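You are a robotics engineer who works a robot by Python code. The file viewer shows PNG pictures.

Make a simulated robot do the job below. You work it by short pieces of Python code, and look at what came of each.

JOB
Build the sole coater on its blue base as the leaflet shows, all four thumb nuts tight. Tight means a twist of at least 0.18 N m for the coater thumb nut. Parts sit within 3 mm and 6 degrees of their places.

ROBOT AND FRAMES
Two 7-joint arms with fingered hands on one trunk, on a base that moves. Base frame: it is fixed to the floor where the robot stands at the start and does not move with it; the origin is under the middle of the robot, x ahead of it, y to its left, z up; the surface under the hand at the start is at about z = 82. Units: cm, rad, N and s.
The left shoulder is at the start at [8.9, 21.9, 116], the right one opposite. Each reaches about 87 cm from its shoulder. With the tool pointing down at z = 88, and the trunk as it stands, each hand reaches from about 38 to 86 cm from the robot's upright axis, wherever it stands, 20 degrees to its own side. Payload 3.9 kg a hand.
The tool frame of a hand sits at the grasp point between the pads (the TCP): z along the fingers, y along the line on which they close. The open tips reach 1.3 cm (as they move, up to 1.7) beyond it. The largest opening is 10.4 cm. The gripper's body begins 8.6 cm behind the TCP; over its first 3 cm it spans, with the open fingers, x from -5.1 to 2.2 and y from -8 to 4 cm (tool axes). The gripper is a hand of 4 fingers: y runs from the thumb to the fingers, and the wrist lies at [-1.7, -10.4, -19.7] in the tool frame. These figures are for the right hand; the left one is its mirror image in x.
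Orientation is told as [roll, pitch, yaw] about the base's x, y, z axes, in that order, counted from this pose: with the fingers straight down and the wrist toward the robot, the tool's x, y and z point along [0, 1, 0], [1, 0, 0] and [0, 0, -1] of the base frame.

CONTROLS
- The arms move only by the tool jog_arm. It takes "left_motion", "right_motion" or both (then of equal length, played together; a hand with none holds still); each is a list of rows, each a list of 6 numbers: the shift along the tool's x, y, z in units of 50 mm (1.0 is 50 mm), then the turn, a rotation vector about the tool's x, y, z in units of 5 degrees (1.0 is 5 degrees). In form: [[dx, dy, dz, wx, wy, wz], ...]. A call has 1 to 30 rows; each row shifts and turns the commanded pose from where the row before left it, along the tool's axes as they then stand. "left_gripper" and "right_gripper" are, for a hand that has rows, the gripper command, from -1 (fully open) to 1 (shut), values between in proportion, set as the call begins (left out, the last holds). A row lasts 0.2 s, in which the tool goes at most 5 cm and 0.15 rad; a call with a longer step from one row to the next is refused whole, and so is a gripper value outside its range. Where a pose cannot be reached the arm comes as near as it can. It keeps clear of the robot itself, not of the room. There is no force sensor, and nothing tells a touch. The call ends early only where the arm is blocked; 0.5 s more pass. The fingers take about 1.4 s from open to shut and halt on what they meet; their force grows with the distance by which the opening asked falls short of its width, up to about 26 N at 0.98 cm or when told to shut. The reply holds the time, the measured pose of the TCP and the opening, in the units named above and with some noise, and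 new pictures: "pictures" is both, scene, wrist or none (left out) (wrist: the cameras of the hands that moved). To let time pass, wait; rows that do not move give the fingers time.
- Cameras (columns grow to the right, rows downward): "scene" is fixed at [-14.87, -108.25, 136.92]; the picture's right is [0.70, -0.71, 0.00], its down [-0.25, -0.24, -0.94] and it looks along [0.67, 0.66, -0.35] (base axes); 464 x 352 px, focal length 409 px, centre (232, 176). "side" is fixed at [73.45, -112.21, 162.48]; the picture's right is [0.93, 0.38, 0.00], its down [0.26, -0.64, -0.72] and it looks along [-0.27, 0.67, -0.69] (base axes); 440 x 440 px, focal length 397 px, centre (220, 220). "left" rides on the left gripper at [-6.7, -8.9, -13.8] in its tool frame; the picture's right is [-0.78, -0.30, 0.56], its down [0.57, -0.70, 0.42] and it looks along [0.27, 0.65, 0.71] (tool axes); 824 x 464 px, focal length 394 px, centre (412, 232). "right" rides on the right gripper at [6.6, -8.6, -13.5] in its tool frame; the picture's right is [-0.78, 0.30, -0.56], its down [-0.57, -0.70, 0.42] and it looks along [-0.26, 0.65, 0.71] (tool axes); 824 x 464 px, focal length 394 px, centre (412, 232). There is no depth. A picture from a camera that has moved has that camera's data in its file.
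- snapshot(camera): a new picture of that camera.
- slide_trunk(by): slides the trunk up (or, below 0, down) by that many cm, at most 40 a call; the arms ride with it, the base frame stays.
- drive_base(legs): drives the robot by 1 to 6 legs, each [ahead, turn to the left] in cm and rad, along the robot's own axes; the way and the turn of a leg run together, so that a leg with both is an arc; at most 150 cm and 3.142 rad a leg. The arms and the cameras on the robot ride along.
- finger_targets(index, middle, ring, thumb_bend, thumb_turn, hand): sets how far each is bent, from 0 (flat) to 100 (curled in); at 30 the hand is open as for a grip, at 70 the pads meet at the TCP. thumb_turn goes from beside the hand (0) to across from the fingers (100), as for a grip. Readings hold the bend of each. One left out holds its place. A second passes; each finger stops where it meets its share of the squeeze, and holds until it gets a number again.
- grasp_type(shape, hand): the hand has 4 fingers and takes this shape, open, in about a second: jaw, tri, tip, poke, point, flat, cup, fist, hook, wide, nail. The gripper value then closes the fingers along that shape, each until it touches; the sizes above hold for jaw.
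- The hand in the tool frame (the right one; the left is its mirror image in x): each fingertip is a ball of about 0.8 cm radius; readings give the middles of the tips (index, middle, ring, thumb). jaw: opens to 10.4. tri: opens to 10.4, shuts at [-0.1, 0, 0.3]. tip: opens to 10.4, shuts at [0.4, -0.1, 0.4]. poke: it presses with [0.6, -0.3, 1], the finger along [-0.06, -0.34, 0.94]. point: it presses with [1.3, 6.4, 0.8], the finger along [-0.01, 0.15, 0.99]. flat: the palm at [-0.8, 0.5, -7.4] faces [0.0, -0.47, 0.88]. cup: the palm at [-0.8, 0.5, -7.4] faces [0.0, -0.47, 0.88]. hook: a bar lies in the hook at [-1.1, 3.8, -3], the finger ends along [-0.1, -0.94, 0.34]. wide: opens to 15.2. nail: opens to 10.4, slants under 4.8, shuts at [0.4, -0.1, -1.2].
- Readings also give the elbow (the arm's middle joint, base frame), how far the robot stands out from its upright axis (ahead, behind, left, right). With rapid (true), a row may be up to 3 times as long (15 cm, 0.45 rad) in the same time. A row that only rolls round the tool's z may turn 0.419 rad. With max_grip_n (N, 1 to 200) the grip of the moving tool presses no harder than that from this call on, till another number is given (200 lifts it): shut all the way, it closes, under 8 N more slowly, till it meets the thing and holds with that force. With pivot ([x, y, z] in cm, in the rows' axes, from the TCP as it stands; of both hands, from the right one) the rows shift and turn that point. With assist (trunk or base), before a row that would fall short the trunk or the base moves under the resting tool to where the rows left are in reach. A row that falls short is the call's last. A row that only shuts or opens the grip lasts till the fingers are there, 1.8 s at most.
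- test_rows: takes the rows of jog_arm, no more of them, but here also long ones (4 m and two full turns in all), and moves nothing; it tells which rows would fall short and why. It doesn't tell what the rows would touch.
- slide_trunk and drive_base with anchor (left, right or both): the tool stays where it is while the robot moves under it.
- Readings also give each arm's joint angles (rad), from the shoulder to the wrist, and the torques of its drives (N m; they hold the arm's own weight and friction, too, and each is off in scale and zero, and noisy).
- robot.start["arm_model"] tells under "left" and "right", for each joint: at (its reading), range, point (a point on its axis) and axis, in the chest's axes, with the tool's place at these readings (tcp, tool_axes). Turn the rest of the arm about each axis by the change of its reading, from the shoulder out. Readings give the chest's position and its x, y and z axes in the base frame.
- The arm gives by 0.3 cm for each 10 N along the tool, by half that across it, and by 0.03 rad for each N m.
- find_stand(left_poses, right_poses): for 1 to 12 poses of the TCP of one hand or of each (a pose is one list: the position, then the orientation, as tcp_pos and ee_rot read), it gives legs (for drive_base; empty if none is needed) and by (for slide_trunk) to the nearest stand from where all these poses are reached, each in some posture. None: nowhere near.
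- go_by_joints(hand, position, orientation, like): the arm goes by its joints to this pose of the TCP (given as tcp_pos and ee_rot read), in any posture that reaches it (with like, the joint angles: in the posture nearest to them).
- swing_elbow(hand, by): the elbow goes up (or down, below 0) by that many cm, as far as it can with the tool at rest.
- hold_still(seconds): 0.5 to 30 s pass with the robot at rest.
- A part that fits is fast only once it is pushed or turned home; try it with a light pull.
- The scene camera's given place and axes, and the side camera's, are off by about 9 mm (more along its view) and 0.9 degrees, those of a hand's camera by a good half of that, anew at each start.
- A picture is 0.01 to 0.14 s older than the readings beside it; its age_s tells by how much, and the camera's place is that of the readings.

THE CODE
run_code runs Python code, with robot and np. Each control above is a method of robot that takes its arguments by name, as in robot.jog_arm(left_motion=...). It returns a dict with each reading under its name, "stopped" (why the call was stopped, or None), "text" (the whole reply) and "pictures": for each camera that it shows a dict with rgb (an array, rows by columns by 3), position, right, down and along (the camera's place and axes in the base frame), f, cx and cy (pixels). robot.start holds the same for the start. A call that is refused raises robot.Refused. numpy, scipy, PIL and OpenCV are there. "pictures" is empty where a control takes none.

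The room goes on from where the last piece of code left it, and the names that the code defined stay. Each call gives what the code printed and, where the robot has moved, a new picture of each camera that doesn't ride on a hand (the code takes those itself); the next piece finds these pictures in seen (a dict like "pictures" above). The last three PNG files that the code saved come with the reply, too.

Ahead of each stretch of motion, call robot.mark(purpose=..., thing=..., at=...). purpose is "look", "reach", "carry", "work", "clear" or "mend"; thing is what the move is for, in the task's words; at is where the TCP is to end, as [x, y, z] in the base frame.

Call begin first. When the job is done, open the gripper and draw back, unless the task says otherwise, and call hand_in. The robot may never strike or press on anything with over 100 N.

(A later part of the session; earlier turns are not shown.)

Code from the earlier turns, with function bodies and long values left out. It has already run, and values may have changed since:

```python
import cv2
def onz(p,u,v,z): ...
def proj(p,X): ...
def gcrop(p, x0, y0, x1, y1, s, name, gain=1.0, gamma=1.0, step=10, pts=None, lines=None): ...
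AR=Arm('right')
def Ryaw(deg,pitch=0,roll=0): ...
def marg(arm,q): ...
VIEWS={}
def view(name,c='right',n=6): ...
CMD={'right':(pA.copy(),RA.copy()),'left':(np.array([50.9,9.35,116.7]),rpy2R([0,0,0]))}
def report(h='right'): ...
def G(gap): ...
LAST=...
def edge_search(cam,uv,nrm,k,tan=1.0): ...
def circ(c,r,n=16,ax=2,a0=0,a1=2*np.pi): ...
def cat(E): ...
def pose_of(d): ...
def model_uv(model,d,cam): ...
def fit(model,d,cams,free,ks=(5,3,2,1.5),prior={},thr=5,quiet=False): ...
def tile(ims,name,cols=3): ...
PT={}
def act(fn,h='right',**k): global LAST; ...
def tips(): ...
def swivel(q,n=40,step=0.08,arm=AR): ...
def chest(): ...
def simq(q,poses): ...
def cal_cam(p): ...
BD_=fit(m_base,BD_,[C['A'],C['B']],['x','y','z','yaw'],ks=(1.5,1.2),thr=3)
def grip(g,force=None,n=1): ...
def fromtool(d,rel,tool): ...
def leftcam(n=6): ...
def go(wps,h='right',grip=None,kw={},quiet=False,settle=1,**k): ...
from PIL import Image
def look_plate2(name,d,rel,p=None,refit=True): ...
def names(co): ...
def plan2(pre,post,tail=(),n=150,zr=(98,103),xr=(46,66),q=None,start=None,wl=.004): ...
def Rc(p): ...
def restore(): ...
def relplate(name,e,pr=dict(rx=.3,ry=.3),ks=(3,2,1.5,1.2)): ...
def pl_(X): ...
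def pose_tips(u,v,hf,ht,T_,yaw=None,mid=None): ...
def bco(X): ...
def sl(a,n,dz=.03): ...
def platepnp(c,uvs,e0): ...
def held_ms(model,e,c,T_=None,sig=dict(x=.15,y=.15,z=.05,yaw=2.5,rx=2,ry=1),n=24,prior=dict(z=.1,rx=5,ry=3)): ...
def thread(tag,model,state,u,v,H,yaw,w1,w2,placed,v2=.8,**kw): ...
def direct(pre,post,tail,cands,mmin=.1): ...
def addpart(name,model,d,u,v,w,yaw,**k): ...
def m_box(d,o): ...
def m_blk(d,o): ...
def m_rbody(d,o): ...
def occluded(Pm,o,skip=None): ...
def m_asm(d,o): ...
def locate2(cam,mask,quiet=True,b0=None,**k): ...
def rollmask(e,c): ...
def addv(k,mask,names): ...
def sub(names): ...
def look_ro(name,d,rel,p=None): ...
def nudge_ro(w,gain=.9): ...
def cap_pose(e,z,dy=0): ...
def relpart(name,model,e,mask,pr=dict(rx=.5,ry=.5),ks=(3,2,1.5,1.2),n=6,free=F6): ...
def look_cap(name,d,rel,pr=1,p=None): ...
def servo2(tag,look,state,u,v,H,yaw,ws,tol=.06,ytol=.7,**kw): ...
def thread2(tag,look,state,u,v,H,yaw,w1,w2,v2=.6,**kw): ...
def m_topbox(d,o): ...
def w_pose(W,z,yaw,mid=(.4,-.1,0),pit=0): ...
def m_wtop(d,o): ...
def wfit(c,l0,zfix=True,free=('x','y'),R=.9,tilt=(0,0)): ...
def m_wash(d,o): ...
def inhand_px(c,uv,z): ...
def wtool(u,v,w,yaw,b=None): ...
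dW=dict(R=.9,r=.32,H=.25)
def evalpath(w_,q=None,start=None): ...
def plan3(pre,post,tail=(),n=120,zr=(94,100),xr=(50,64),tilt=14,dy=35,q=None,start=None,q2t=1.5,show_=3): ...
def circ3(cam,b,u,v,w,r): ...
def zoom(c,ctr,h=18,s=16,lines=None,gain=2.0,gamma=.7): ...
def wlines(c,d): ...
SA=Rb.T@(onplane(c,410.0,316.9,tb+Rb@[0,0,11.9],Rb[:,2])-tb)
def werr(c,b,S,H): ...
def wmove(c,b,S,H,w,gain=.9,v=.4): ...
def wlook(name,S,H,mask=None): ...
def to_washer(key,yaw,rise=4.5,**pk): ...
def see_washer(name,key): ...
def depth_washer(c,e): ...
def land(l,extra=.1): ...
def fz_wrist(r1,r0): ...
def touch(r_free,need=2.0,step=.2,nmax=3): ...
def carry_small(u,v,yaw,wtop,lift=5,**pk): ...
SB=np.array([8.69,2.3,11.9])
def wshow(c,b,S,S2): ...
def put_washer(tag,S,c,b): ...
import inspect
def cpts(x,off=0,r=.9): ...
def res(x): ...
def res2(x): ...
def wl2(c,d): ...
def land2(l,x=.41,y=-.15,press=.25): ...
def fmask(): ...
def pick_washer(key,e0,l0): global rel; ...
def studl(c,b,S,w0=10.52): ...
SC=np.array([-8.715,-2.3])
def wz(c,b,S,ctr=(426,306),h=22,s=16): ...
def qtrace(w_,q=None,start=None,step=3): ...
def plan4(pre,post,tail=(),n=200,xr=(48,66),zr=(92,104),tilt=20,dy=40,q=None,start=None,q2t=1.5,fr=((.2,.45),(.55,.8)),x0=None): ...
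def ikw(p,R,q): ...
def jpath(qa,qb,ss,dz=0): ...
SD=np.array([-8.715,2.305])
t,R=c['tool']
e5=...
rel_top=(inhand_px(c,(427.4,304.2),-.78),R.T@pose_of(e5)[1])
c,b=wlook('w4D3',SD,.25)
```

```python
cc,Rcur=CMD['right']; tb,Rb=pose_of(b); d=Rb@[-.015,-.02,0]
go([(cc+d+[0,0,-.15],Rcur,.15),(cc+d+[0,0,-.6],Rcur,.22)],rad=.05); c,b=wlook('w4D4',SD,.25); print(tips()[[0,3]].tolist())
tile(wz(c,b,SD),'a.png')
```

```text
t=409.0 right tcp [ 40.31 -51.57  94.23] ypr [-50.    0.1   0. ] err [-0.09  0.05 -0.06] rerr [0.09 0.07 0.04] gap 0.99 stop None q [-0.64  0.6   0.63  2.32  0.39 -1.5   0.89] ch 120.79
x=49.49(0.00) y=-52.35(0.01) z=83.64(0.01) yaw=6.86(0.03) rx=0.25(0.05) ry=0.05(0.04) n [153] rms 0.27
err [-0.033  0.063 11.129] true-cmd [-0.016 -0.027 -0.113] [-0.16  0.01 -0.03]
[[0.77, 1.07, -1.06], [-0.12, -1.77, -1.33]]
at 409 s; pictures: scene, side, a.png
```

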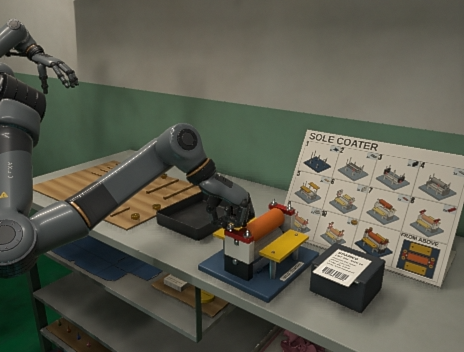

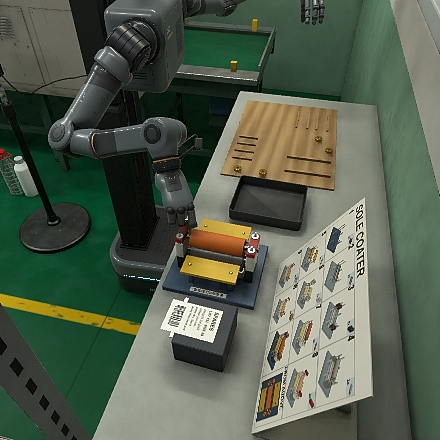

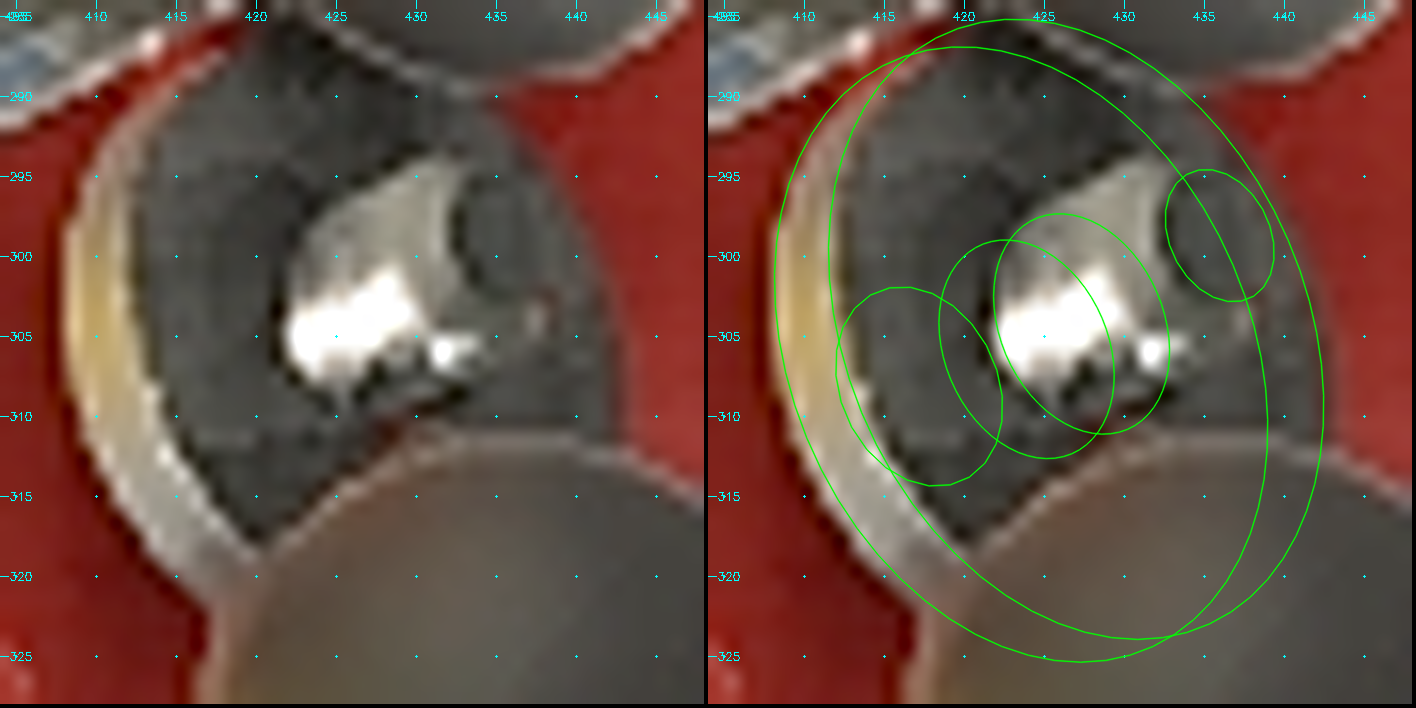

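```python
robot.mark(purpose='clear',thing='washer',at=CMD['right'][0].round(1).tolist())
grip(G(2.5),n=2)
c,b=wlook('w4D5',SD,.25)
lc=leftcam(16)
ims=[zoom(c,(440,295),45,8,gain=1.8,lines=[circ3(c,b,*SD[:2],10.8,.9),circ3(c,b,*SD[:2],11.97,.19)])]
for k in('n1','n2','n3','n4'):
    d=PT[k][1]; ims.append(zoom(lc,proj(lc,np.array([d['x'],d['y'],83.6])),15,12,gain=1.5))
tile(ims,'a.png',cols=3)
p0=VIEWS['rec0']; Image.fromarray(gcrop(p0,360,100,560,240,6,None,1.5,.8,0)).save('b.png')
```

```text
t=410.5 right tcp [ 40.31 -51.58  94.25] ypr [-50.    0.1   0. ] err [-0.09  0.04 -0.04] rerr [0.09 0.07 0.04] gap 2.5 stop None q [-0.63  0.6   0.63  2.31  0.39 -1.5   0.89] ch 120.79
 tips [[0.9, 1.94, -1.24], [-1.11, -0.31, -4.62], [-3.03, -0.71, -5.41], [0.01, -2.11, -1.25]] [71.0, 93.0, 95.0, 50.0, 100.0]
x=49.48(0.00) y=-52.34(0.01) z=83.65(0.01) yaw=6.85(0.03) rx=0.25(0.05) ry=0.01(0.04) n [147] rms 0.26
err [-0.019  0.04  11.144] true-cmd [ 0.    -0.048 -0.098] [-0.16  0.05 -0.02]
at 411 s; pictures: scene, side, a.png, b.png
```

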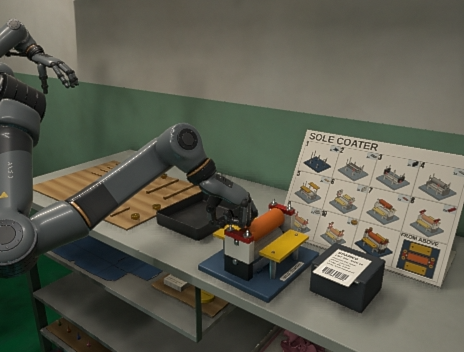

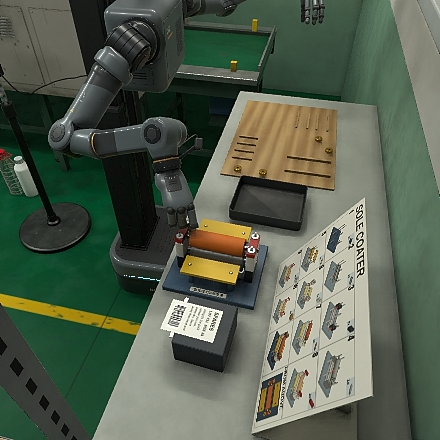

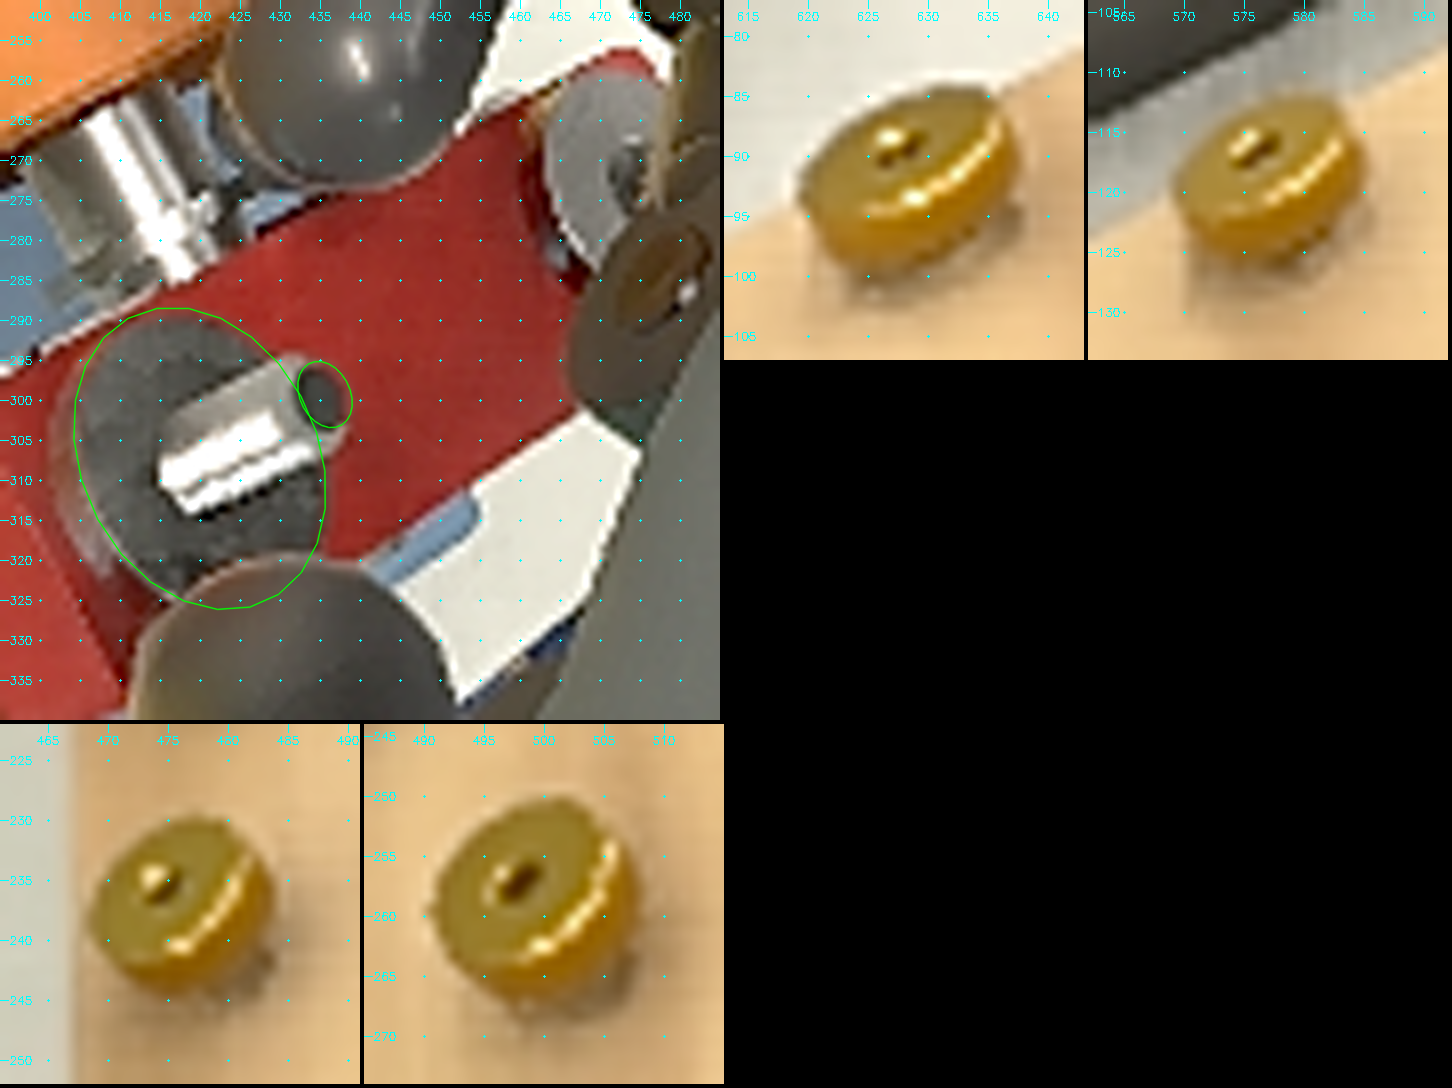

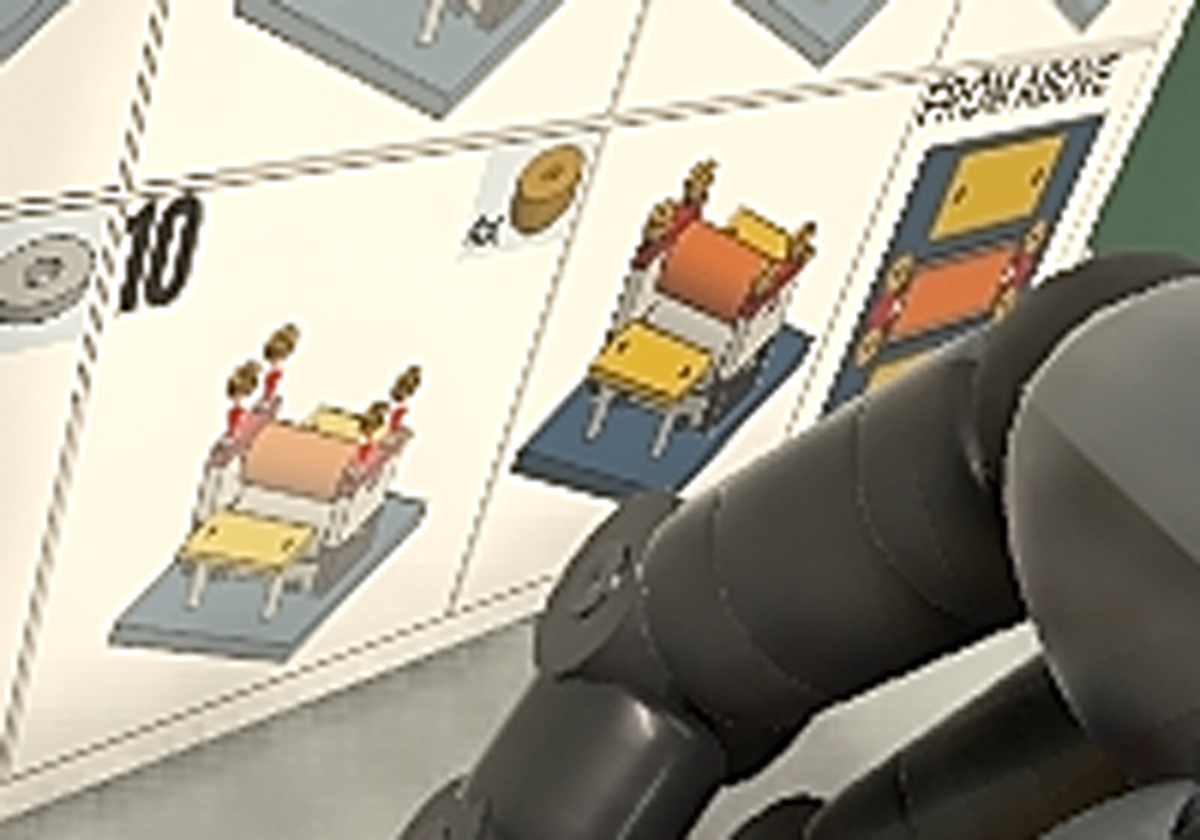

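```python
tb,Rb=pose_of(BD_)
ST={k:tb+Rb@[S[0],S[1],12.2] for k,S in dict(A=SA,B=SB,C=SC,D=SD).items()}
def stroke_sim(P,q0,y0,ys):
    po=[(P,Ryaw(y)) for y in ys]; Q,E=simq(q0,po); return Q,E
for k in 'CDAB':
    P=ST[k]; q0,_=ikw(P,Ryaw(-50),[-.7,.8,.6,2.2,.5,-1.3,1.0])
    print(k,P.round(1))
    for q in swivel(q0,n=30,step=.1)[::6]:
        up=np.arange(-50,111,5.);dn=np.arange(-50,-231,-5.)
        Qu,Eu=stroke_sim(P,q,-50,up); Qd,Ed=stroke_sim(P,q,-50,dn)
        def lim(ys,Q,E):
            ok=np.array([marg(AR,x)>.12 and e<.005 and abs(x[5])>.3 for x,e in zip(Q,E)]); i=len(ok) if ok.all() else np.argmin(ok); return (ys[i-1],Q[i-1]) if i else (None,Q[0])
        a,qa_=lim(up,Qu,Eu); b_,qb_=lim(dn,Qd,Ed)
        print('  ',q.round(2),'up',a,qa_.round(1),'dn',b_,qb_.round(1))
```

```text
C [ 41.1 -55.8  95.8]
   [ 0.94  0.07  1.56  2.04 -0.62 -1.5  -0.62] up -15.0 [ 0.8  0.3  1.6  2.  -0.3 -1.9 -1.1] dn -180.0 [ 1.1  0.4  1.7  1.2 -1.7 -1.9  1.9]
   [ 0.58  0.06  1.3   2.08 -0.4  -1.64 -0.33] up -20.0 [ 0.5  0.2  1.4  2.  -0.  -1.9 -0.7] dn -155.0 [ 0.9  0.2  1.4  1.4 -1.4 -1.9  1.5]
   [ 0.22  0.14  1.06  2.12 -0.15 -1.7  -0.01] up -10.0 [ 0.1  0.3  1.2  2.1  0.4 -1.9 -0.5] dn -125.0 [ 0.5  0.2  1.   1.7 -1.  -1.9  1.1]
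   [-0.11  0.3   0.87  2.16  0.12 -1.69  0.32] up 35.0 [-0.2  0.7  1.1  1.8  1.2 -1.9 -0.9] dn -90.0 [ 0.1  0.3  0.8  2.  -0.4 -1.9  0.9]
   [-0.44  0.52  0.75  2.2   0.37 -1.57  0.65] up 65.0 [-0.4  1.   0.9  1.5  1.7 -1.8 -1.3] dn -80.0 [-0.3  0.5  0.6  2.1  0.1 -1.8  1.1]
   [-0.77  0.79  0.71  2.21  0.57 -1.37  0.96] up 90.0 [-0.5  1.3  0.7  1.4  1.9 -1.9 -1.7] dn -90.0 [-0.5  0.9  0.5  2.1  0.4 -1.9  1.6]
D [ 40.6 -51.2  95.8]
   [ 0.89 -0.1   1.48  2.19 -0.63 -1.52 -0.55] up -20.0 [ 0.8  0.1  1.5  2.1 -0.3 -1.9 -1. ] dn -175.0 [ 1.1  0.2  1.6  1.4 -1.7 -1.9  1.8]
   [ 0.52 -0.08  1.2   2.23 -0.43 -1.66 -0.26] up -25.0 [ 0.5  0.   1.3  2.2 -0.1 -1.9 -0.6] dn -150.0 [ 0.8  0.   1.3  1.6 -1.4 -1.9  1.4]
   [ 0.17  0.03  0.95  2.26 -0.2  -1.73  0.05] up -10.0 [ 0.1  0.2  1.1  2.2  0.4 -1.9 -0.5] dn -115.0 [ 0.4  0.   0.9  1.9 -1.  -1.9  1. ]
   [-0.16  0.22  0.77  2.3   0.05 -1.73  0.39] up 35.0 [-0.2  0.6  1.   2.   1.2 -1.9 -0.8] dn -80.0 [-0.   0.2  0.7  2.2 -0.3 -1.9  0.8]
   [-0.47  0.47  0.66  2.33  0.3  -1.63  0.73] up 75.0 [-0.4  1.   0.9  1.7  1.7 -1.9 -1.3] dn -75.0 [-0.3  0.5  0.6  2.3  0.  -1.9  1.1]
   [-0.78  0.76  0.65  2.35  0.5  -1.44  1.05] up 100.0 [-0.5  1.3  0.7  1.6  2.  -1.9 -1.7] dn -80.0 [-0.6  0.8  0.5  2.3  0.4 -1.8  1.5]
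A [ 58.4 -53.7  95.8]
   [ 1.06  0.1   1.45  1.56 -0.86 -1.24 -0.23] up 30.0 [ 1.   0.5  1.4  1.2 -0.2 -1.9 -1.5] dn -155.0 [ 1.2  0.5  1.5  0.5 -1.6 -1.8  2. ]
   [ 0.75  0.15  1.11  1.59 -0.6  -1.42 -0.01] up 25.0 [ 0.7  0.5  1.2  1.3  0.2 -1.9 -1.1] dn -145.0 [ 1.   0.5  1.2  0.7 -1.3 -1.9  1.8]
   [ 0.47  0.3   0.82  1.63 -0.31 -1.54  0.25] up 40.0 [ 0.5  0.7  0.9  1.2  0.8 -1.9 -1.1] dn -125.0 [ 0.8  0.4  0.8  1.  -0.9 -1.9  1.5]
   [ 0.22  0.52  0.57  1.68 -0.   -1.59  0.54] up 65.0 [ 0.4  1.   0.5  0.9  1.2 -1.9 -1.4] dn -100.0 [ 0.5  0.5  0.5  1.3 -0.5 -1.9  1.3]
   [-0.    0.81  0.39  1.73  0.31 -1.54  0.84] up 75.0 [ 0.5  1.2  0.2  0.7  1.5 -1.9 -1.6] dn -90.0 [ 0.2  0.8  0.3  1.5  0.  -1.9  1.4]
   [-0.21  1.15  0.25  1.77  0.6  -1.39  1.12] up 80.0 [ 0.7  1.2 -0.   0.6  1.6 -1.9 -1.7] dn -95.0 [ 0.2  1.1  0.   1.5  0.4 -1.9  1.7]
   [-0.42  1.51  0.17  1.78  0.84 -1.16  1.38] up 85.0 [ 0.9  1.2 -0.3  0.4  1.6 -1.9 -1.9] dn -105.0 [ 0.3  1.4 -0.3  1.5  0.8 -1.8  2.1]
   [-0.77  1.79  0.3   1.78  0.99 -0.93  1.55] up 85.0 [ 0.9  1.2 -0.3  0.4  1.6 -1.9 -1.9] dn -95.0 [-1.   2.3  0.3  1.6  1.6 -1.1  2.2]
B [ 57.8 -49.1  95.8]
   [ 1.01 -0.05  1.36  1.69 -0.86 -1.28 -0.16] up 20.0 [ 0.9  0.3  1.4  1.5 -0.2 -1.9 -1.3] dn -155.0 [ 1.2  0.3  1.5  0.8 -1.6 -1.9  2. ]
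   [ 0.7   0.03  1.02  1.72 -0.62 -1.47  0.05] up 15.0 [ 0.6  0.3  1.1  1.6  0.2 -1.9 -0.9] dn -135.0 [ 1.   0.2  1.1  1.  -1.3 -1.9  1.6]
   [ 0.42  0.21  0.73  1.76 -0.35 -1.6   0.31] up 35.0 [ 0.4  0.6  0.9  1.5  0.7 -1.9 -0.9] dn -115.0 [ 0.7  0.3  0.8  1.3 -0.9 -1.9  1.3]
   [ 0.18  0.47  0.5   1.81 -0.04 -1.65  0.61] up 65.0 [ 0.3  0.9  0.6  1.2  1.3 -1.9 -1.2] dn -85.0 [ 0.4  0.4  0.4  1.6 -0.4 -1.9  1.1]
   [-0.02  0.77  0.33  1.85  0.26 -1.61  0.92] up 80.0 [ 0.3  1.1  0.3  1.1  1.6 -1.9 -1.5] dn -75.0 [ 0.1  0.7  0.2  1.7  0.1 -1.8  1.3]
   [-0.2   1.12  0.21  1.89  0.55 -1.47  1.22] up 90.0 [ 0.5  1.2  0.   0.9  1.7 -1.9 -1.7] dn -85.0 [ 0.1  1.1  0.   1.7  0.4 -1.9  1.7]
   [-0.41  1.49  0.16  1.91  0.79 -1.25  1.47] up 95.0 [ 0.5  1.3 -0.1  0.9  1.8 -1.9 -1.8] dn -100.0 [ 0.2  1.4 -0.3  1.7  0.8 -1.9  2.1]
   [-0.75  1.78  0.31  1.9   0.93 -1.03  1.65] up 95.0 [ 0.6  1.3 -0.2  0.9  1.8 -1.9 -1.8] dn -100.0 [-1.   2.4  0.4  1.6  1.6 -1.2  2.3]
at 411 s; pictures: none, as the robot has not moved
```

```python
def simq2(q,poses,dz):
    ch,Rh=chest(); ch=ch+[0,0,dz]; Q=[];E=[]
    for p,R in poses:
        q,e=AR.ik(Rh.T@(p-ch),Rh.T@R,q,30); Q.append(q);E.append(e)
    return np.array(Q),np.array(E)
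def lim(ys,Q,E,m=.15):
    ok=np.array([marg(AR,x)>m and e<.005 and abs(x[5])>.3 for x,e in zip(Q,E)]); i=len(ok) if ok.all() else np.argmin(ok); return (ys[i-1],Q[i-1]) if i else (None,Q[0])
for dz in(8,14,20):
  print('dz',dz)
  for k in 'CDA':
    P=ST[k]-[0,0,dz]; q0,_=ikw(P,Ryaw(-30),[-.5,.7,.6,2.0,.5,-1.1,0.7])
    for q in swivel(q0,n=30,step=.1)[::10]:
        up=np.arange(-30,151,5.);dn=np.arange(-30,-231,-5.)
        a,qa_=lim(up,*stroke_sim(P,q,0,up)); b_,qb_=lim(dn,*stroke_sim(P,q,0,dn))
        print('  ',k,q.round(2),'up',a,qa_.round(1),'dn',b_,qb_.round(1))
  for k in('n1','n2','n3','n4'):
    d=PT[k][1]; 
    for y in(0,40):
        q,er=ikw([d['x'],d['y'],84-dz],Ryaw(y),[.4,.8,-.6,1.8,.2,-1,.8]); print('  ',k,y,q.round(2),round(er,3))
```

```text
]
   D [-0.26  0.11  0.81  2.2   0.28 -1.45  0.03] up 60.0 [-0.3  0.7  0.9  1.7  1.4 -1.8 -1.3] dn -115.0 [ 0.2  0.   0.8  1.8 -0.8 -1.8  1.2]
   D [-0.76  0.58  0.56  2.22  0.52 -1.13  0.58] up 110.0 [-0.4  1.2  0.4  1.5  1.9 -1.8 -2. ] dn -90.0 [-0.4  0.5  0.4  2.1 -0.1 -1.8  1.4]
   A [ 1.15  0.17  1.75  1.47 -0.68 -1.13 -0.79] up 75.0 [ 0.7  1.1  0.1  0.4  1.4 -1.7 -1.9] dn -155.0 [ 1.1  0.6  1.8  0.3 -1.8 -1.7  2.2]
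   A [ 0.63  0.14  1.17  1.55 -0.28 -1.33 -0.36] up 55.0 [ 0.6  0.7  1.   0.9  0.5 -1.9 -1.6] dn -155.0 [ 1.   0.6  1.3  0.3 -1.3 -1.8  2.2]
   A [ 0.16  0.41  0.67  1.62  0.16 -1.35  0.13] up 75.0 [ 0.7  1.1  0.   0.4  1.4 -1.7 -1.9] dn -135.0 [ 0.7  0.5  0.7  0.8 -0.7 -1.9  1.8]
   A [-0.2   0.91  0.29  1.67  0.56 -1.13  0.64] up 75.0 [ 0.7  1.1 -0.1  0.4  1.5 -1.7 -1.9] dn -105.0 [ 0.3  0.7  0.1  1.3  0.  -1.8  1.7]
   A [-0.43  1.5  -0.04  1.69  0.83 -0.74  1.14] up 75.0 [ 0.7  1.1 -0.2  0.4  1.6 -1.7 -1.9] dn -115.0 [ 0.3  1.1 -0.4  1.3  0.7 -1.8  2.2]
   A [-0.1   1.86 -0.67  1.72  0.83 -0.46  1.5 ] up -20.0 [-0.1  1.9 -0.7  1.7  0.9 -0.3  1.3] dn -130.0 [ 0.5  1.2 -0.6  1.2  1.  -1.9  2.4]
   A [ 0.57  1.89 -1.39  1.74  0.77 -0.41  1.58] up -25.0 [ 0.6  1.9 -1.4  1.7  0.8 -0.3  1.5] dn -160.0 [ 0.9  1.1 -1.2  0.7  1.5 -1.8  2.7]
   n1 0 [-0.35  0.79 -0.72  2.23 -0.31 -1.15  1.24] 0.0
   n1 40 [-0.3   1.1  -0.67  2.27  0.17 -0.69  0.62] 0.0
   n2 0 [-0.11  0.73 -0.69  2.06 -0.12 -1.17  1.16] 0.0
   n2 40 [-0.02  1.04 -0.71  2.09  0.41 -0.73  0.51] 0.0
   n3 0 [ 0.67  0.18 -0.84  1.09  0.03 -1.12  1.18] 0.0
   n3 40 [ 0.74  0.42 -0.97  1.21  0.6  -0.78  0.44] 0.0
   n4 0 [ 0.66  0.07 -0.91  1.09 -0.05 -1.2   1.28] 0.0
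   n4 40 [ 0.71  0.31 -1.    1.26  0.42 -0.86  0.59] 0.0
dz 14
   C [ 0.9   0.1   1.88  1.84 -0.31 -1.38 -1.1 ] up 15.0 [ 0.7  0.3  1.7  1.6 -0.1 -1.9 -1.6] dn -225.0 [ 1.1  0.7  2.3  0.7 -1.7 -1.8  2.8]
   C [ 0.34 -0.04  1.36  1.92  0.03 -1.41 -0.59] up 25.0 [ 0.2  0.3  1.3  1.6  0.6 -1.8 -1.3] dn -190.0 [ 0.9  0.4  1.7  0.9 -1.4 -1.8  2.3]
   C [-0.23  0.14  0.86  1.96  0.33 -1.27 -0.07] up 75.0 [-0.2  0.8  0.7  1.3  1.4 -1.8 -1.7] dn -150.0 [ 0.5  0.2  1.1  1.3 -0.9 -1.9  1.7]
   C [-0.69  0.59  0.51  1.97  0.54 -0.96  0.48] up 110.0 [-0.1  1.2  0.2  1.1  1.7 -1.8 -2.2] dn -115.0 [-0.1  0.4  0.5  1.7 -0.3 -1.8  1.6]
   C [-1.05  1.12  0.33  1.94  0.5  -0.58  1.12] up None [-1.1  1.1  0.3  1.9  0.5 -0.6  1.1] dn None [-1.1  1.1  0.3  1.9  0.5 -0.6  1.1]
   D [ 0.88 -0.09  1.83  2.   -0.27 -1.38 -1.04] up 10.0 [ 0.7  0.1  1.7  1.8 -0.  -1.8 -1.5] dn -230.0 [ 1.2  0.6  2.3  1.  -1.7 -1.8  2.8]
   D [ 0.29 -0.19  1.28  2.06 -0.   -1.4  -0.54] up 25.0 [ 0.1  0.2  1.2  1.8  0.6 -1.8 -1.2] dn -40.0 [ 0.3 -0.2  1.3  2.1 -0.2 -1.3 -0.4]
   D [-0.28  0.03  0.77  2.09  0.24 -1.27 -0.02] up 80.0 [-0.3  0.8  0.7  1.5  1.4 -1.8 -1.6] dn -145.0 [ 0.4  0.   1.   1.5 -1.  -1.9  1.7]
   D [-0.72  0.52  0.45  2.1   0.41 -1.    0.57] up 130.0 [-0.2  1.2  0.1  1.4  1.7 -1.8 -2.3] dn -110.0 [-0.2  0.3  0.4  1.8 -0.3 -1.9  1.6]
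   D [-1.06  1.08  0.3   2.07  0.36 -0.67  1.22] up None [-1.1  1.1  0.3  2.1  0.4 -0.7  1.2] dn None [-1.1  1.1  0.3  2.1  0.4 -0.7  1.2]
   A [ 1.11  0.18  1.85  1.37 -0.63 -1.   -0.83] up 65.0 [ 0.6  1.1 -0.   0.4  1.5 -1.5 -1.8] dn -145.0 [ 1.   0.5  1.8  0.3 -1.8 -1.5  2.1]
   A [ 0.61  0.11  1.24  1.44 -0.27 -1.18 -0.39] up 65.0 [ 0.6  1.  -0.   0.4  1.5 -1.5 -1.8] dn -145.0 [ 1.   0.5  1.4  0.3 -1.3 -1.6  2.1]
   A [ 0.15  0.35  0.67  1.51  0.12 -1.19  0.1 ] up 65.0 [ 0.6  1.1 -0.1  0.4  1.5 -1.5 -1.8] dn -145.0 [ 0.8  0.6  0.8  0.4 -0.8 -1.7  2.1]
   A [-0.18  0.83  0.22  1.55  0.48 -1.01  0.63] up 65.0 [ 0.6  1.1 -0.1  0.4  1.6 -1.5 -1.8] dn -155.0 [ 0.9  0.8 -0.8  0.3  1.  -1.8  2.5]
   A [-0.27  1.39 -0.24  1.58  0.69 -0.68  1.17] up 65.0 [ 0.6  1.1 -0.1  0.4  1.6 -1.5 -1.8] dn -135.0 [ 0.5  0.9 -0.3  0.9  0.6 -1.8  2.3]
   A [ 0.11  1.7  -0.93  1.6   0.64 -0.43  1.6 ] up -25.0 [ 0.1  1.7 -0.9  1.6  0.7 -0.4  1.5] dn -155.0 [ 0.8  0.9 -0.9  0.4  1.1 -1.8  2.5]
   A [ 0.71  1.75 -1.66  1.59  0.5  -0.33  1.86] up -30.0 [ 0.7  1.8 -1.7  1.6  0.5 -0.3  1.9] dn -155.0 [ 1.   1.  -1.5  0.5  1.6 -1.7  2.6]
   n1 0 [-0.34  0.71 -0.75  2.03 -0.39 -1.01  1.28] 0.0
   n1 40 [-0.27  0.99 -0.76  2.07  0.08 -0.58  0.62] 0.0
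   n2 0 [-0.11  0.66 -0.73  1.87 -0.21 -1.02  1.2 ] 0.0
   n2 40 [-0.    0.95 -0.8   1.91  0.32 -0.61  0.52] 0.0
   n3 0 [ 0.68  0.1  -0.88  0.83 -0.02 -0.93  1.25] 0.0
   n3 40 [ 0.75  0.32 -1.04  0.97  0.6  -0.61  0.41] 0.0
   n4 0 [ 0.67 -0.01 -0.94  0.84 -0.1  -1.02  1.35] 0.0
   n4 40 [ 0.7   0.22 -1.05  1.03  0.39 -0.69  0.59] 0.0
dz 20
   C [ 0.85  0.09  1.96  1.72 -0.23 -1.25 -1.15] up 30.0 [ 0.6  0.4  1.7  1.3  0.  -1.8 -1.8] dn -215.0 [ 1.   0.7  2.4  0.5 -1.8 -1.7  2.8]
   C [ 0.32 -0.07  1.39  1.79  0.06 -1.25 -0.64] up 50.0 [ 0.1  0.5  1.1  1.3  0.8 -1.8 -1.6] dn -215.0 [ 0.8  0.6  2.   0.5 -1.3 -1.8  2.8]
   C [-0.23  0.1   0.84  1.82  0.31 -1.11 -0.12] up 95.0 [-0.   0.9  0.4  1.   1.4 -1.8 -2.1] dn -175.0 [ 0.6  0.3  1.3  0.9 -1.  -1.8  2.2]
   C [-0.64  0.55  0.42  1.83  0.46 -0.83  0.47] up 145.0 [ 0.1  1.1 -0.2  1.   1.5 -1.9 -2.8] dn -140.0 [ 0.1  0.3  0.7  1.3 -0.5 -1.8  1.9]
   C [-0.88  1.06  0.14  1.79  0.36 -0.52  1.16] up -20.0 [-0.9  1.2  0.1  1.8  0.4 -0.3  1.1] dn -125.0 [-0.2  0.7  0.2  1.6  0.2 -1.8  2.1]
   C [-0.98  1.43 -0.06  1.71 -0.04 -0.33  1.94] up -30.0 [-1.   1.4 -0.1  1.7 -0.  -0.3  1.9] dn -155.0 [-0.1  1.1 -0.2  1.4  0.9 -1.8  2.8]
   C [-0.95  1.69 -0.26  1.61 -0.55 -0.26  2.72] up None [-1.   1.7 -0.3  1.6 -0.5 -0.3  2.7] dn None [-1.   1.7 -0.3  1.6 -0.5 -0.3  2.7]
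   D [ 0.84 -0.1   1.91  1.88 -0.19 -1.24 -1.09] up 25.0 [ 0.6  0.1  1.7  1.6  0.1 -1.8 -1.7] dn -220.0 [ 1.1  0.6  2.4  0.8 -1.8 -1.7  2.8]
   D [ 0.27 -0.22  1.32  1.93  0.04 -1.23 -0.59] up 45.0 [ 0.   0.3  1.1  1.6  0.7 -1.8 -1.5] dn -35.0 [ 0.3 -0.2  1.3  1.9 -0.  -1.2 -0.5]
   D [-0.28 -0.01  0.76  1.95  0.22 -1.11 -0.06] up 100.0 [-0.2  0.8  0.4  1.2  1.4 -1.8 -2. ] dn -165.0 [ 0.5  0.1  1.2  1.2 -1.  -1.8  2. ]
   D [-0.67  0.47  0.36  1.95  0.33 -0.87  0.55] up 150.0 [-0.   1.2 -0.2  1.3  1.6 -1.8 -2.6] dn -130.0 [ 0.   0.1  0.6  1.5 -0.5 -1.8  1.8]
   D [-0.9   1.01  0.11  1.91  0.22 -0.61  1.26] up -15.0 [-1.   1.2  0.1  1.9  0.3 -0.3  1.1] dn -115.0 [-0.3  0.6  0.1  1.7  0.1 -1.8  2.1]
   D [-1.01  1.46 -0.08  1.84 -0.11 -0.45  2.04] up None [-1.   1.5 -0.1  1.8 -0.1 -0.4  2. ] dn None [-1.   1.5 -0.1  1.8 -0.1 -0.4  2. ]
   D [-0.9   1.82 -0.39  1.78 -0.49 -0.41  2.78] up -30.0 [-0.9  1.8 -0.4  1.8 -0.5 -0.4  2.8] dn -130.0 [-0.2  1.4 -0.4  1.8  1.  -1.6  2.8]
   A [ 1.05  0.22  1.94  1.23 -0.6  -0.86 -0.88] up 50.0 [ 0.6  0.9  0.5  0.3  1.  -1.4 -1.7] dn -130.0 [ 1.   0.4  1.9  0.4 -1.9 -1.3  2. ]
   A [ 0.6   0.11  1.3   1.3  -0.25 -1.02 -0.42] up 50.0 [ 0.6  0.9  0.5  0.3  1.1 -1.4 -1.7] dn -130.0 [ 0.9  0.4  1.4  0.4 -1.4 -1.4  1.9]
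   A [ 0.16  0.31  0.69  1.36  0.09 -1.03  0.08] up 50.0 [ 0.5  0.9  0.4  0.4  1.1 -1.4 -1.6] dn -140.0 [ 0.8  0.7 -0.5  0.3  0.6 -1.6  2.3]
   A [-0.13  0.76  0.16  1.4   0.41 -0.88  0.62] up 50.0 [ 0.5  1.  -0.   0.5  1.6 -1.3 -1.6] dn -140.0 [ 0.8  0.7 -0.6  0.3  0.6 -1.6  2.3]
   A [-0.15  1.26 -0.39  1.43  0.58 -0.6   1.19] up -10.0 [-0.1  1.4 -0.6  1.4  1.  -0.3  0.7] dn -140.0 [ 0.8  0.7 -0.6  0.3  0.6 -1.6  2.3]
   A [ 0.2   1.54 -1.07  1.44  0.48 -0.39  1.7 ] up -25.0 [ 0.2  1.5 -1.1  1.4  0.5 -0.3  1.6] dn -140.0 [ 0.7  0.9 -1.   0.5  1.  -1.6  2.4]
   A [ 0.68  1.59 -1.74  1.4   0.22 -0.25  2.17] up None [ 0.7  1.6 -1.7  1.4  0.2 -0.3  2.2] dn None [ 0.7  1.6 -1.7  1.4  0.2 -0.3  2.2]
   n1 0 [-0.32  0.62 -0.76  1.8  -0.48 -0.86  1.35] 0.0
   n1 40 [-0.22  0.87 -0.82  1.85  0.   -0.46  0.64] 0.0
   n2 0 [-0.1   0.57 -0.75  1.65 -0.3  -0.87  1.26] 0.0
   n2 40 [ 0.03  0.84 -0.88  1.69  0.25 -0.48  0.53] 0.0
   n3 0 [ 0.85 -0.13 -1.06  0.19  0.07 -0.57  1.4 ] 0.0
   n3 40 [ 0.82  0.13 -1.14  0.55  0.8  -0.39  0.27] 0.0
   n4 0 [ 0.79 -0.2  -1.    0.3  -0.11 -0.71  1.5 ] 0.0
   n4 40 [ 0.74  0.07 -1.11  0.67  0.43 -0.46  0.57] 0.0
at 411 s; pictures: none, as the robot has not moved
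```

```python
cc,Rcur=CMD['right']; l_before=np.array(LAST['left_tcp_pos']); r_before=np.array(LAST['right_tcp_pos'])
robot.mark(purpose='clear',thing='washer',at=(cc+[0,0,10]).round(1).tolist())
act('slide_trunk',by=10); print(LAST['text'][:300])
print(np.array(LAST['left_tcp_pos'])-l_before,np.array(LAST['right_tcp_pos'])-r_before,LAST['chest position'])
for h in CMD: CMD[h]=(CMD[h][0]+[0,0,10],CMD[h][1])
report()
robot.mark(purpose='reach',thing='thumb nut',at=[40.3,-12.2,84.2])
act('grasp_type',shape='tri',hand='right'); print(tips().tolist(),LAST['right_bend'],LAST['right_finger_gap'])
p=view('tri_open',n=6); Image.fromarray(p['rgb']).save('a.png')
```

```text
time_s: 412.3
left_tcp_pos: [45.82, 44.2, 123.68]
left_ee_rot: [-0.004, -0.258, -1.129]
left_finger_gap: 10.38
left_shape: jaw
left_bend: [30.0, 30.0, 30.0, 30.0, 98.0]
left_fingertips: [[-1.21, 5.9, 0.3], [1.07, 5.9, 0.39], [3.49, 5.98, -0.06], [0.01, -5.98, 0.05]]
left_joint angles: [0.59, 1.173, 
[-0.02 -0.16  9.75] [0.09 0.04 9.98] [-0.04, -0.04, 130.86]
t=412.3 right tcp [ 40.4  -51.54 104.23] ypr [-50.    0.1   0. ] err [ 0.    0.08 -0.06] rerr [0.09 0.07 0.04] gap 2.56 stop None q [-0.64  0.6   0.62  2.31  0.39 -1.5   0.89] ch 130.86
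[[1.22, 5.9, 0.34], [-1.07, 5.28, 0.47], [-3.03, -0.71, -5.41], [-0.06, -5.72, 0.17]] [30.0, 35.0, 95.0, 33.0, 98.0] 9.62
at 413 s; pictures: scene, side, a.png
```

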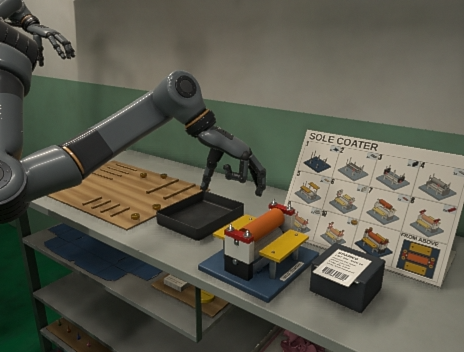

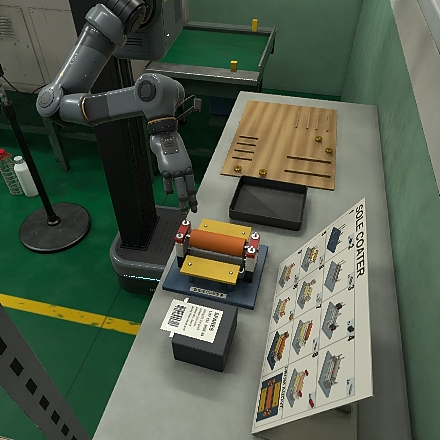

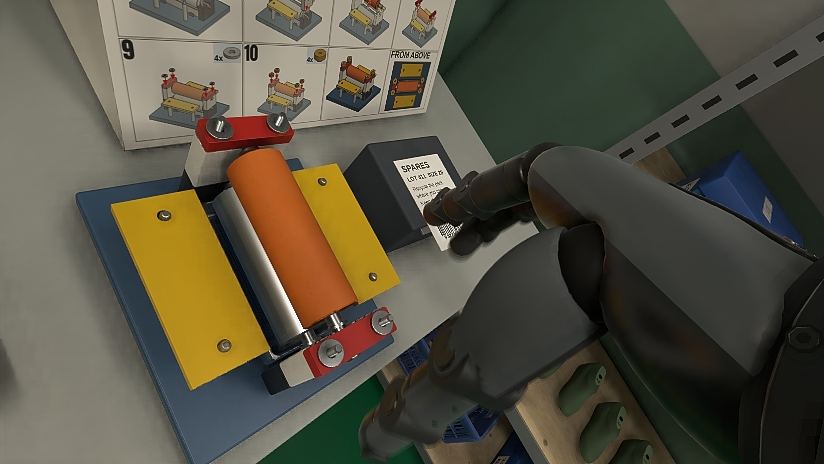

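```python
def n_pose(key,z,yaw,off=(-.1,0,0)):
    d=PT[key][1]; R=Ryaw(yaw); return np.array([d['x'],d['y'],z])-R@np.array(off,float),R
post=[n_pose('n1',90,25),n_pose('n1',86.2,25)+(2,)]; tail=[n_pose('n1',84.1,25)]
w_=plan3([],post,tail,n=100,xr=(42,56),zr=(96,104))
qtrace(w_+tail)
m,E,q2,q6,qe,n_=evalpath(w_+tail)
assert m>.1 and E<.005 and q2<1.8
go(w_,grip=G(4.2),kw=dict(max_grip_n=6)); r_free=LAST; print(tips().tolist())
p=view('n1a',n=10); c=cal_cam(p); Image.fromarray(p['rgb']).save('b.png')
d=PT['n1'][1]; u=proj(c,np.array([d['x'],d['y'],d['z']]))
tile([zoom(c,u,50,9,gain=1.5)],'a.png')
```

```text
via [50.7  0.5 96.  -3.4  0.7 -1.5] marg 0.12 q2 0.74 q6 -0.85 [-0.47  0.68 -0.53  2.2  -0.03 -0.85  0.54] 17
[ 41. -50. 104.] [-48.   0.  -0.] [-0.63  0.6   0.59  2.32  0.37 -1.48  0.89] 0.19
[ 45. -42. 100.] [-33.   0.  -1.] [-0.57  0.65  0.33  2.34  0.29 -1.39  0.86] 0.18
[ 50. -32.  96.] [-17.   1.  -1.] [-0.41  0.71  0.04  2.26  0.23 -1.3   0.81] 0.25
[ 46. -23.  93.] [ 3.  1. -1.] [-0.49  0.72 -0.18  2.36  0.15 -1.14  0.69] 0.15
[ 41. -13.  90.] [23.  0. -0.] [-0.49  0.74 -0.44  2.39  0.06 -1.01  0.56] 0.13
[ 40. -12.  85.] [25.  0.  0.] [-0.47  0.69 -0.52  2.24 -0.01 -0.88  0.54] 0.27
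[ 40. -12.  84.] [25.  0.  0.] [-0.47  0.68 -0.53  2.2  -0.03 -0.85  0.54] 0.31
t=419.2 right tcp [ 40.23 -11.92  86.36] ypr [24.9  0.3  0.1] err [-0.    0.18  0.16] rerr [-0.02  0.31 -0.13] gap 4.15 stop None q [-0.48  0.69 -0.51  2.28  0.   -0.92  0.54] ch 130.73
[[0.96, 2.87, 0.44], [-1.09, 2.86, 0.36], [-3.03, -0.71, -5.41], [0.01, -3.04, 0.25]]
at 419 s; pictures: scene, side, b.png, a.png
```

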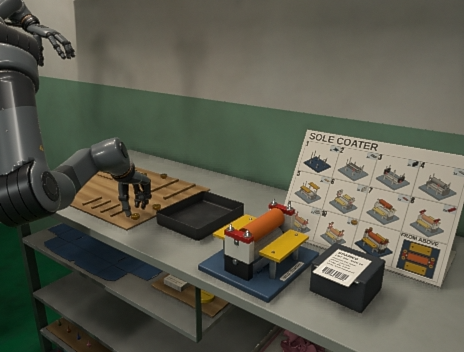

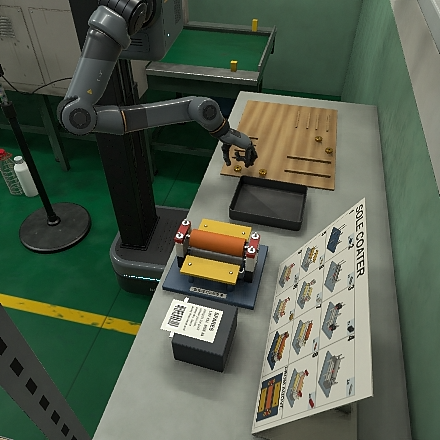

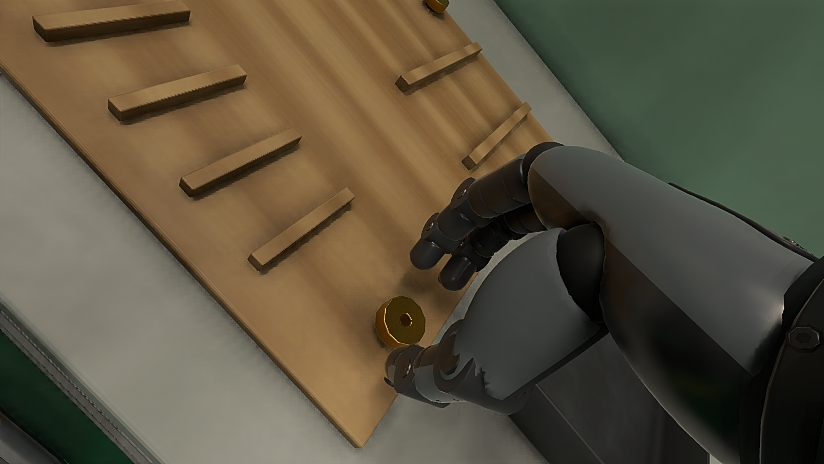

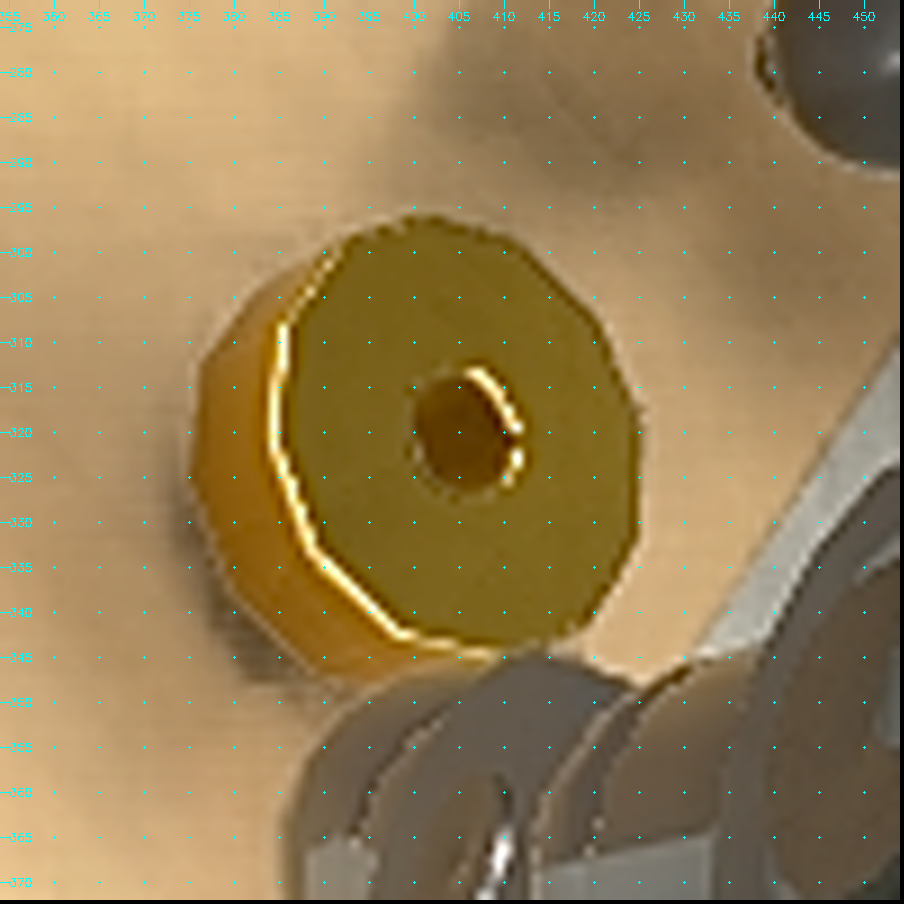

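```python
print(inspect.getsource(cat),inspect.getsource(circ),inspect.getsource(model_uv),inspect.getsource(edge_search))
def m_nut(d,o):
    a=np.arange(12)*np.pi/6; V=np.c_[np.cos(a),np.sin(a),0*a]*d['R']; V2=np.roll(V,-1,0); P=np.concatenate([V+(V2-V)*s for s in(.2,.4,.6,.8)]); T=np.tile((V2-V)/np.linalg.norm(V2[0]-V[0]),(4,1))
    N=np.c_[T[:,1],-T[:,0],0*T[:,0]]; f=((o-P)*N).sum(1)>0
    return cat([(P,T,True),(P-[0,0,d['H']],T,f),(*circ((0,0,0),d['r'],16),True)])
def nl(c,d,Ht=None):
    t,R=pose_of(d); a=np.arange(13)*np.pi/6; V=np.c_[np.cos(a),np.sin(a),0*a]*d['R']; b_=np.linspace(0,2*np.pi,25); Hh=np.c_[np.cos(b_),np.sin(b_),0*b_]*d['r']
    return [proj(c,t+X@R.T) for X in (V,V-[0,0,d['H']],Hh)]
def handmask(c,thr=None):
    # dark, colourless pixels = the hand
    im=c['rgb'].astype(float); mx=im.max(2); mn=im.min(2); M=((mx-mn)<18)&(mx<115); M=cv2.morphologyEx(M.astype(np.uint8),cv2.MORPH_OPEN,np.ones((5,5),np.uint8)); return cv2.dilate(M,np.ones((5,5),np.uint8))
V=np.array([(393,298.5),(401,295.8),(411,298.5),(420,307),(425.5,318.5),(425,331),(419.5,341),(409,345.5),(398.5,343),(388.5,333.5),(384,321),(385.3,308)])
X=np.array([onz(c,*v,84.2) for v in V]); ctr=X.mean(0); print(ctr,np.linalg.norm(X-ctr,axis=1).round(2),(np.degrees(np.arctan2(*(X-ctr)[:,[1,0]].T))%30).round())
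c['mask']=handmask(c)
dN=dict(x=ctr[0],y=ctr[1],z=84.2,yaw=np.median(np.degrees(np.arctan2(*(X-ctr)[:,[1,0]].T))%30),R=1.3,H=.9,r=.3)
dN=fit(m_nut,dN,[c],['x','y','yaw','R','H','r'],ks=(2.5,1.5,1.2))
tile([zoom(c,u,36,12,gain=1.5,lines=nl(c,dN)),np.repeat(cv2.resize(c['mask'][260:380,350:470]*255,None,fx=4,fy=4)[...,None],3,2)],'a.png')
```

```text
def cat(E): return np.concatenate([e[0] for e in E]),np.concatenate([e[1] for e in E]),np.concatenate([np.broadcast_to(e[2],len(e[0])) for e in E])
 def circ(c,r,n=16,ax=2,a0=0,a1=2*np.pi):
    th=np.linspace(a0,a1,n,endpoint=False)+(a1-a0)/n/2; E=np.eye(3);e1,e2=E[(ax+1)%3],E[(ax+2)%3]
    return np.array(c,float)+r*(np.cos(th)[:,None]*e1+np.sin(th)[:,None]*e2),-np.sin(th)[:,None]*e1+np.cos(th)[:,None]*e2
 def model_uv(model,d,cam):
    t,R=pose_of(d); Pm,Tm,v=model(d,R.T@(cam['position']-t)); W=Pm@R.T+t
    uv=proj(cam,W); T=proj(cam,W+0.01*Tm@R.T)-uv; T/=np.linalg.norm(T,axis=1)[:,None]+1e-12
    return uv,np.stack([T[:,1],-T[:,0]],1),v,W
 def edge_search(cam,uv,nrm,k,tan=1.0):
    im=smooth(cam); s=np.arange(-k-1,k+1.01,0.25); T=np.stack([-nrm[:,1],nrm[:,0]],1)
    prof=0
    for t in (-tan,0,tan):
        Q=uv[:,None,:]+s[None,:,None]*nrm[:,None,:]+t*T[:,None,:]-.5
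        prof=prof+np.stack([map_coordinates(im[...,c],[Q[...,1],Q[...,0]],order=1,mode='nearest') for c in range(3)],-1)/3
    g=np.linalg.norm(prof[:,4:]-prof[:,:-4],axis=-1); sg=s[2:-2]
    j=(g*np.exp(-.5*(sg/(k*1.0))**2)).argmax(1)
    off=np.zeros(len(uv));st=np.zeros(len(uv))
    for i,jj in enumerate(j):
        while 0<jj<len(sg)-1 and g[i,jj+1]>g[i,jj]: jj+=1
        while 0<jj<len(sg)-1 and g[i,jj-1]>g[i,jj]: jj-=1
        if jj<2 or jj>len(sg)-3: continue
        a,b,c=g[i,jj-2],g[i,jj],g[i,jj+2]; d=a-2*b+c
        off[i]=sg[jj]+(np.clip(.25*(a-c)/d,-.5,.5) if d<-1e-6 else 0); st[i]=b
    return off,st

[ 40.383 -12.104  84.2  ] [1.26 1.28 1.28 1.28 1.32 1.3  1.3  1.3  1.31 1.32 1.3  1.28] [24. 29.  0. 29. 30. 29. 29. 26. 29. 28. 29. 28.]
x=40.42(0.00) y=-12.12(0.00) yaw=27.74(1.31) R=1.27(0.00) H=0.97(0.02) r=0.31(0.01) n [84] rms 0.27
at 419 s; pictures: a.png
```

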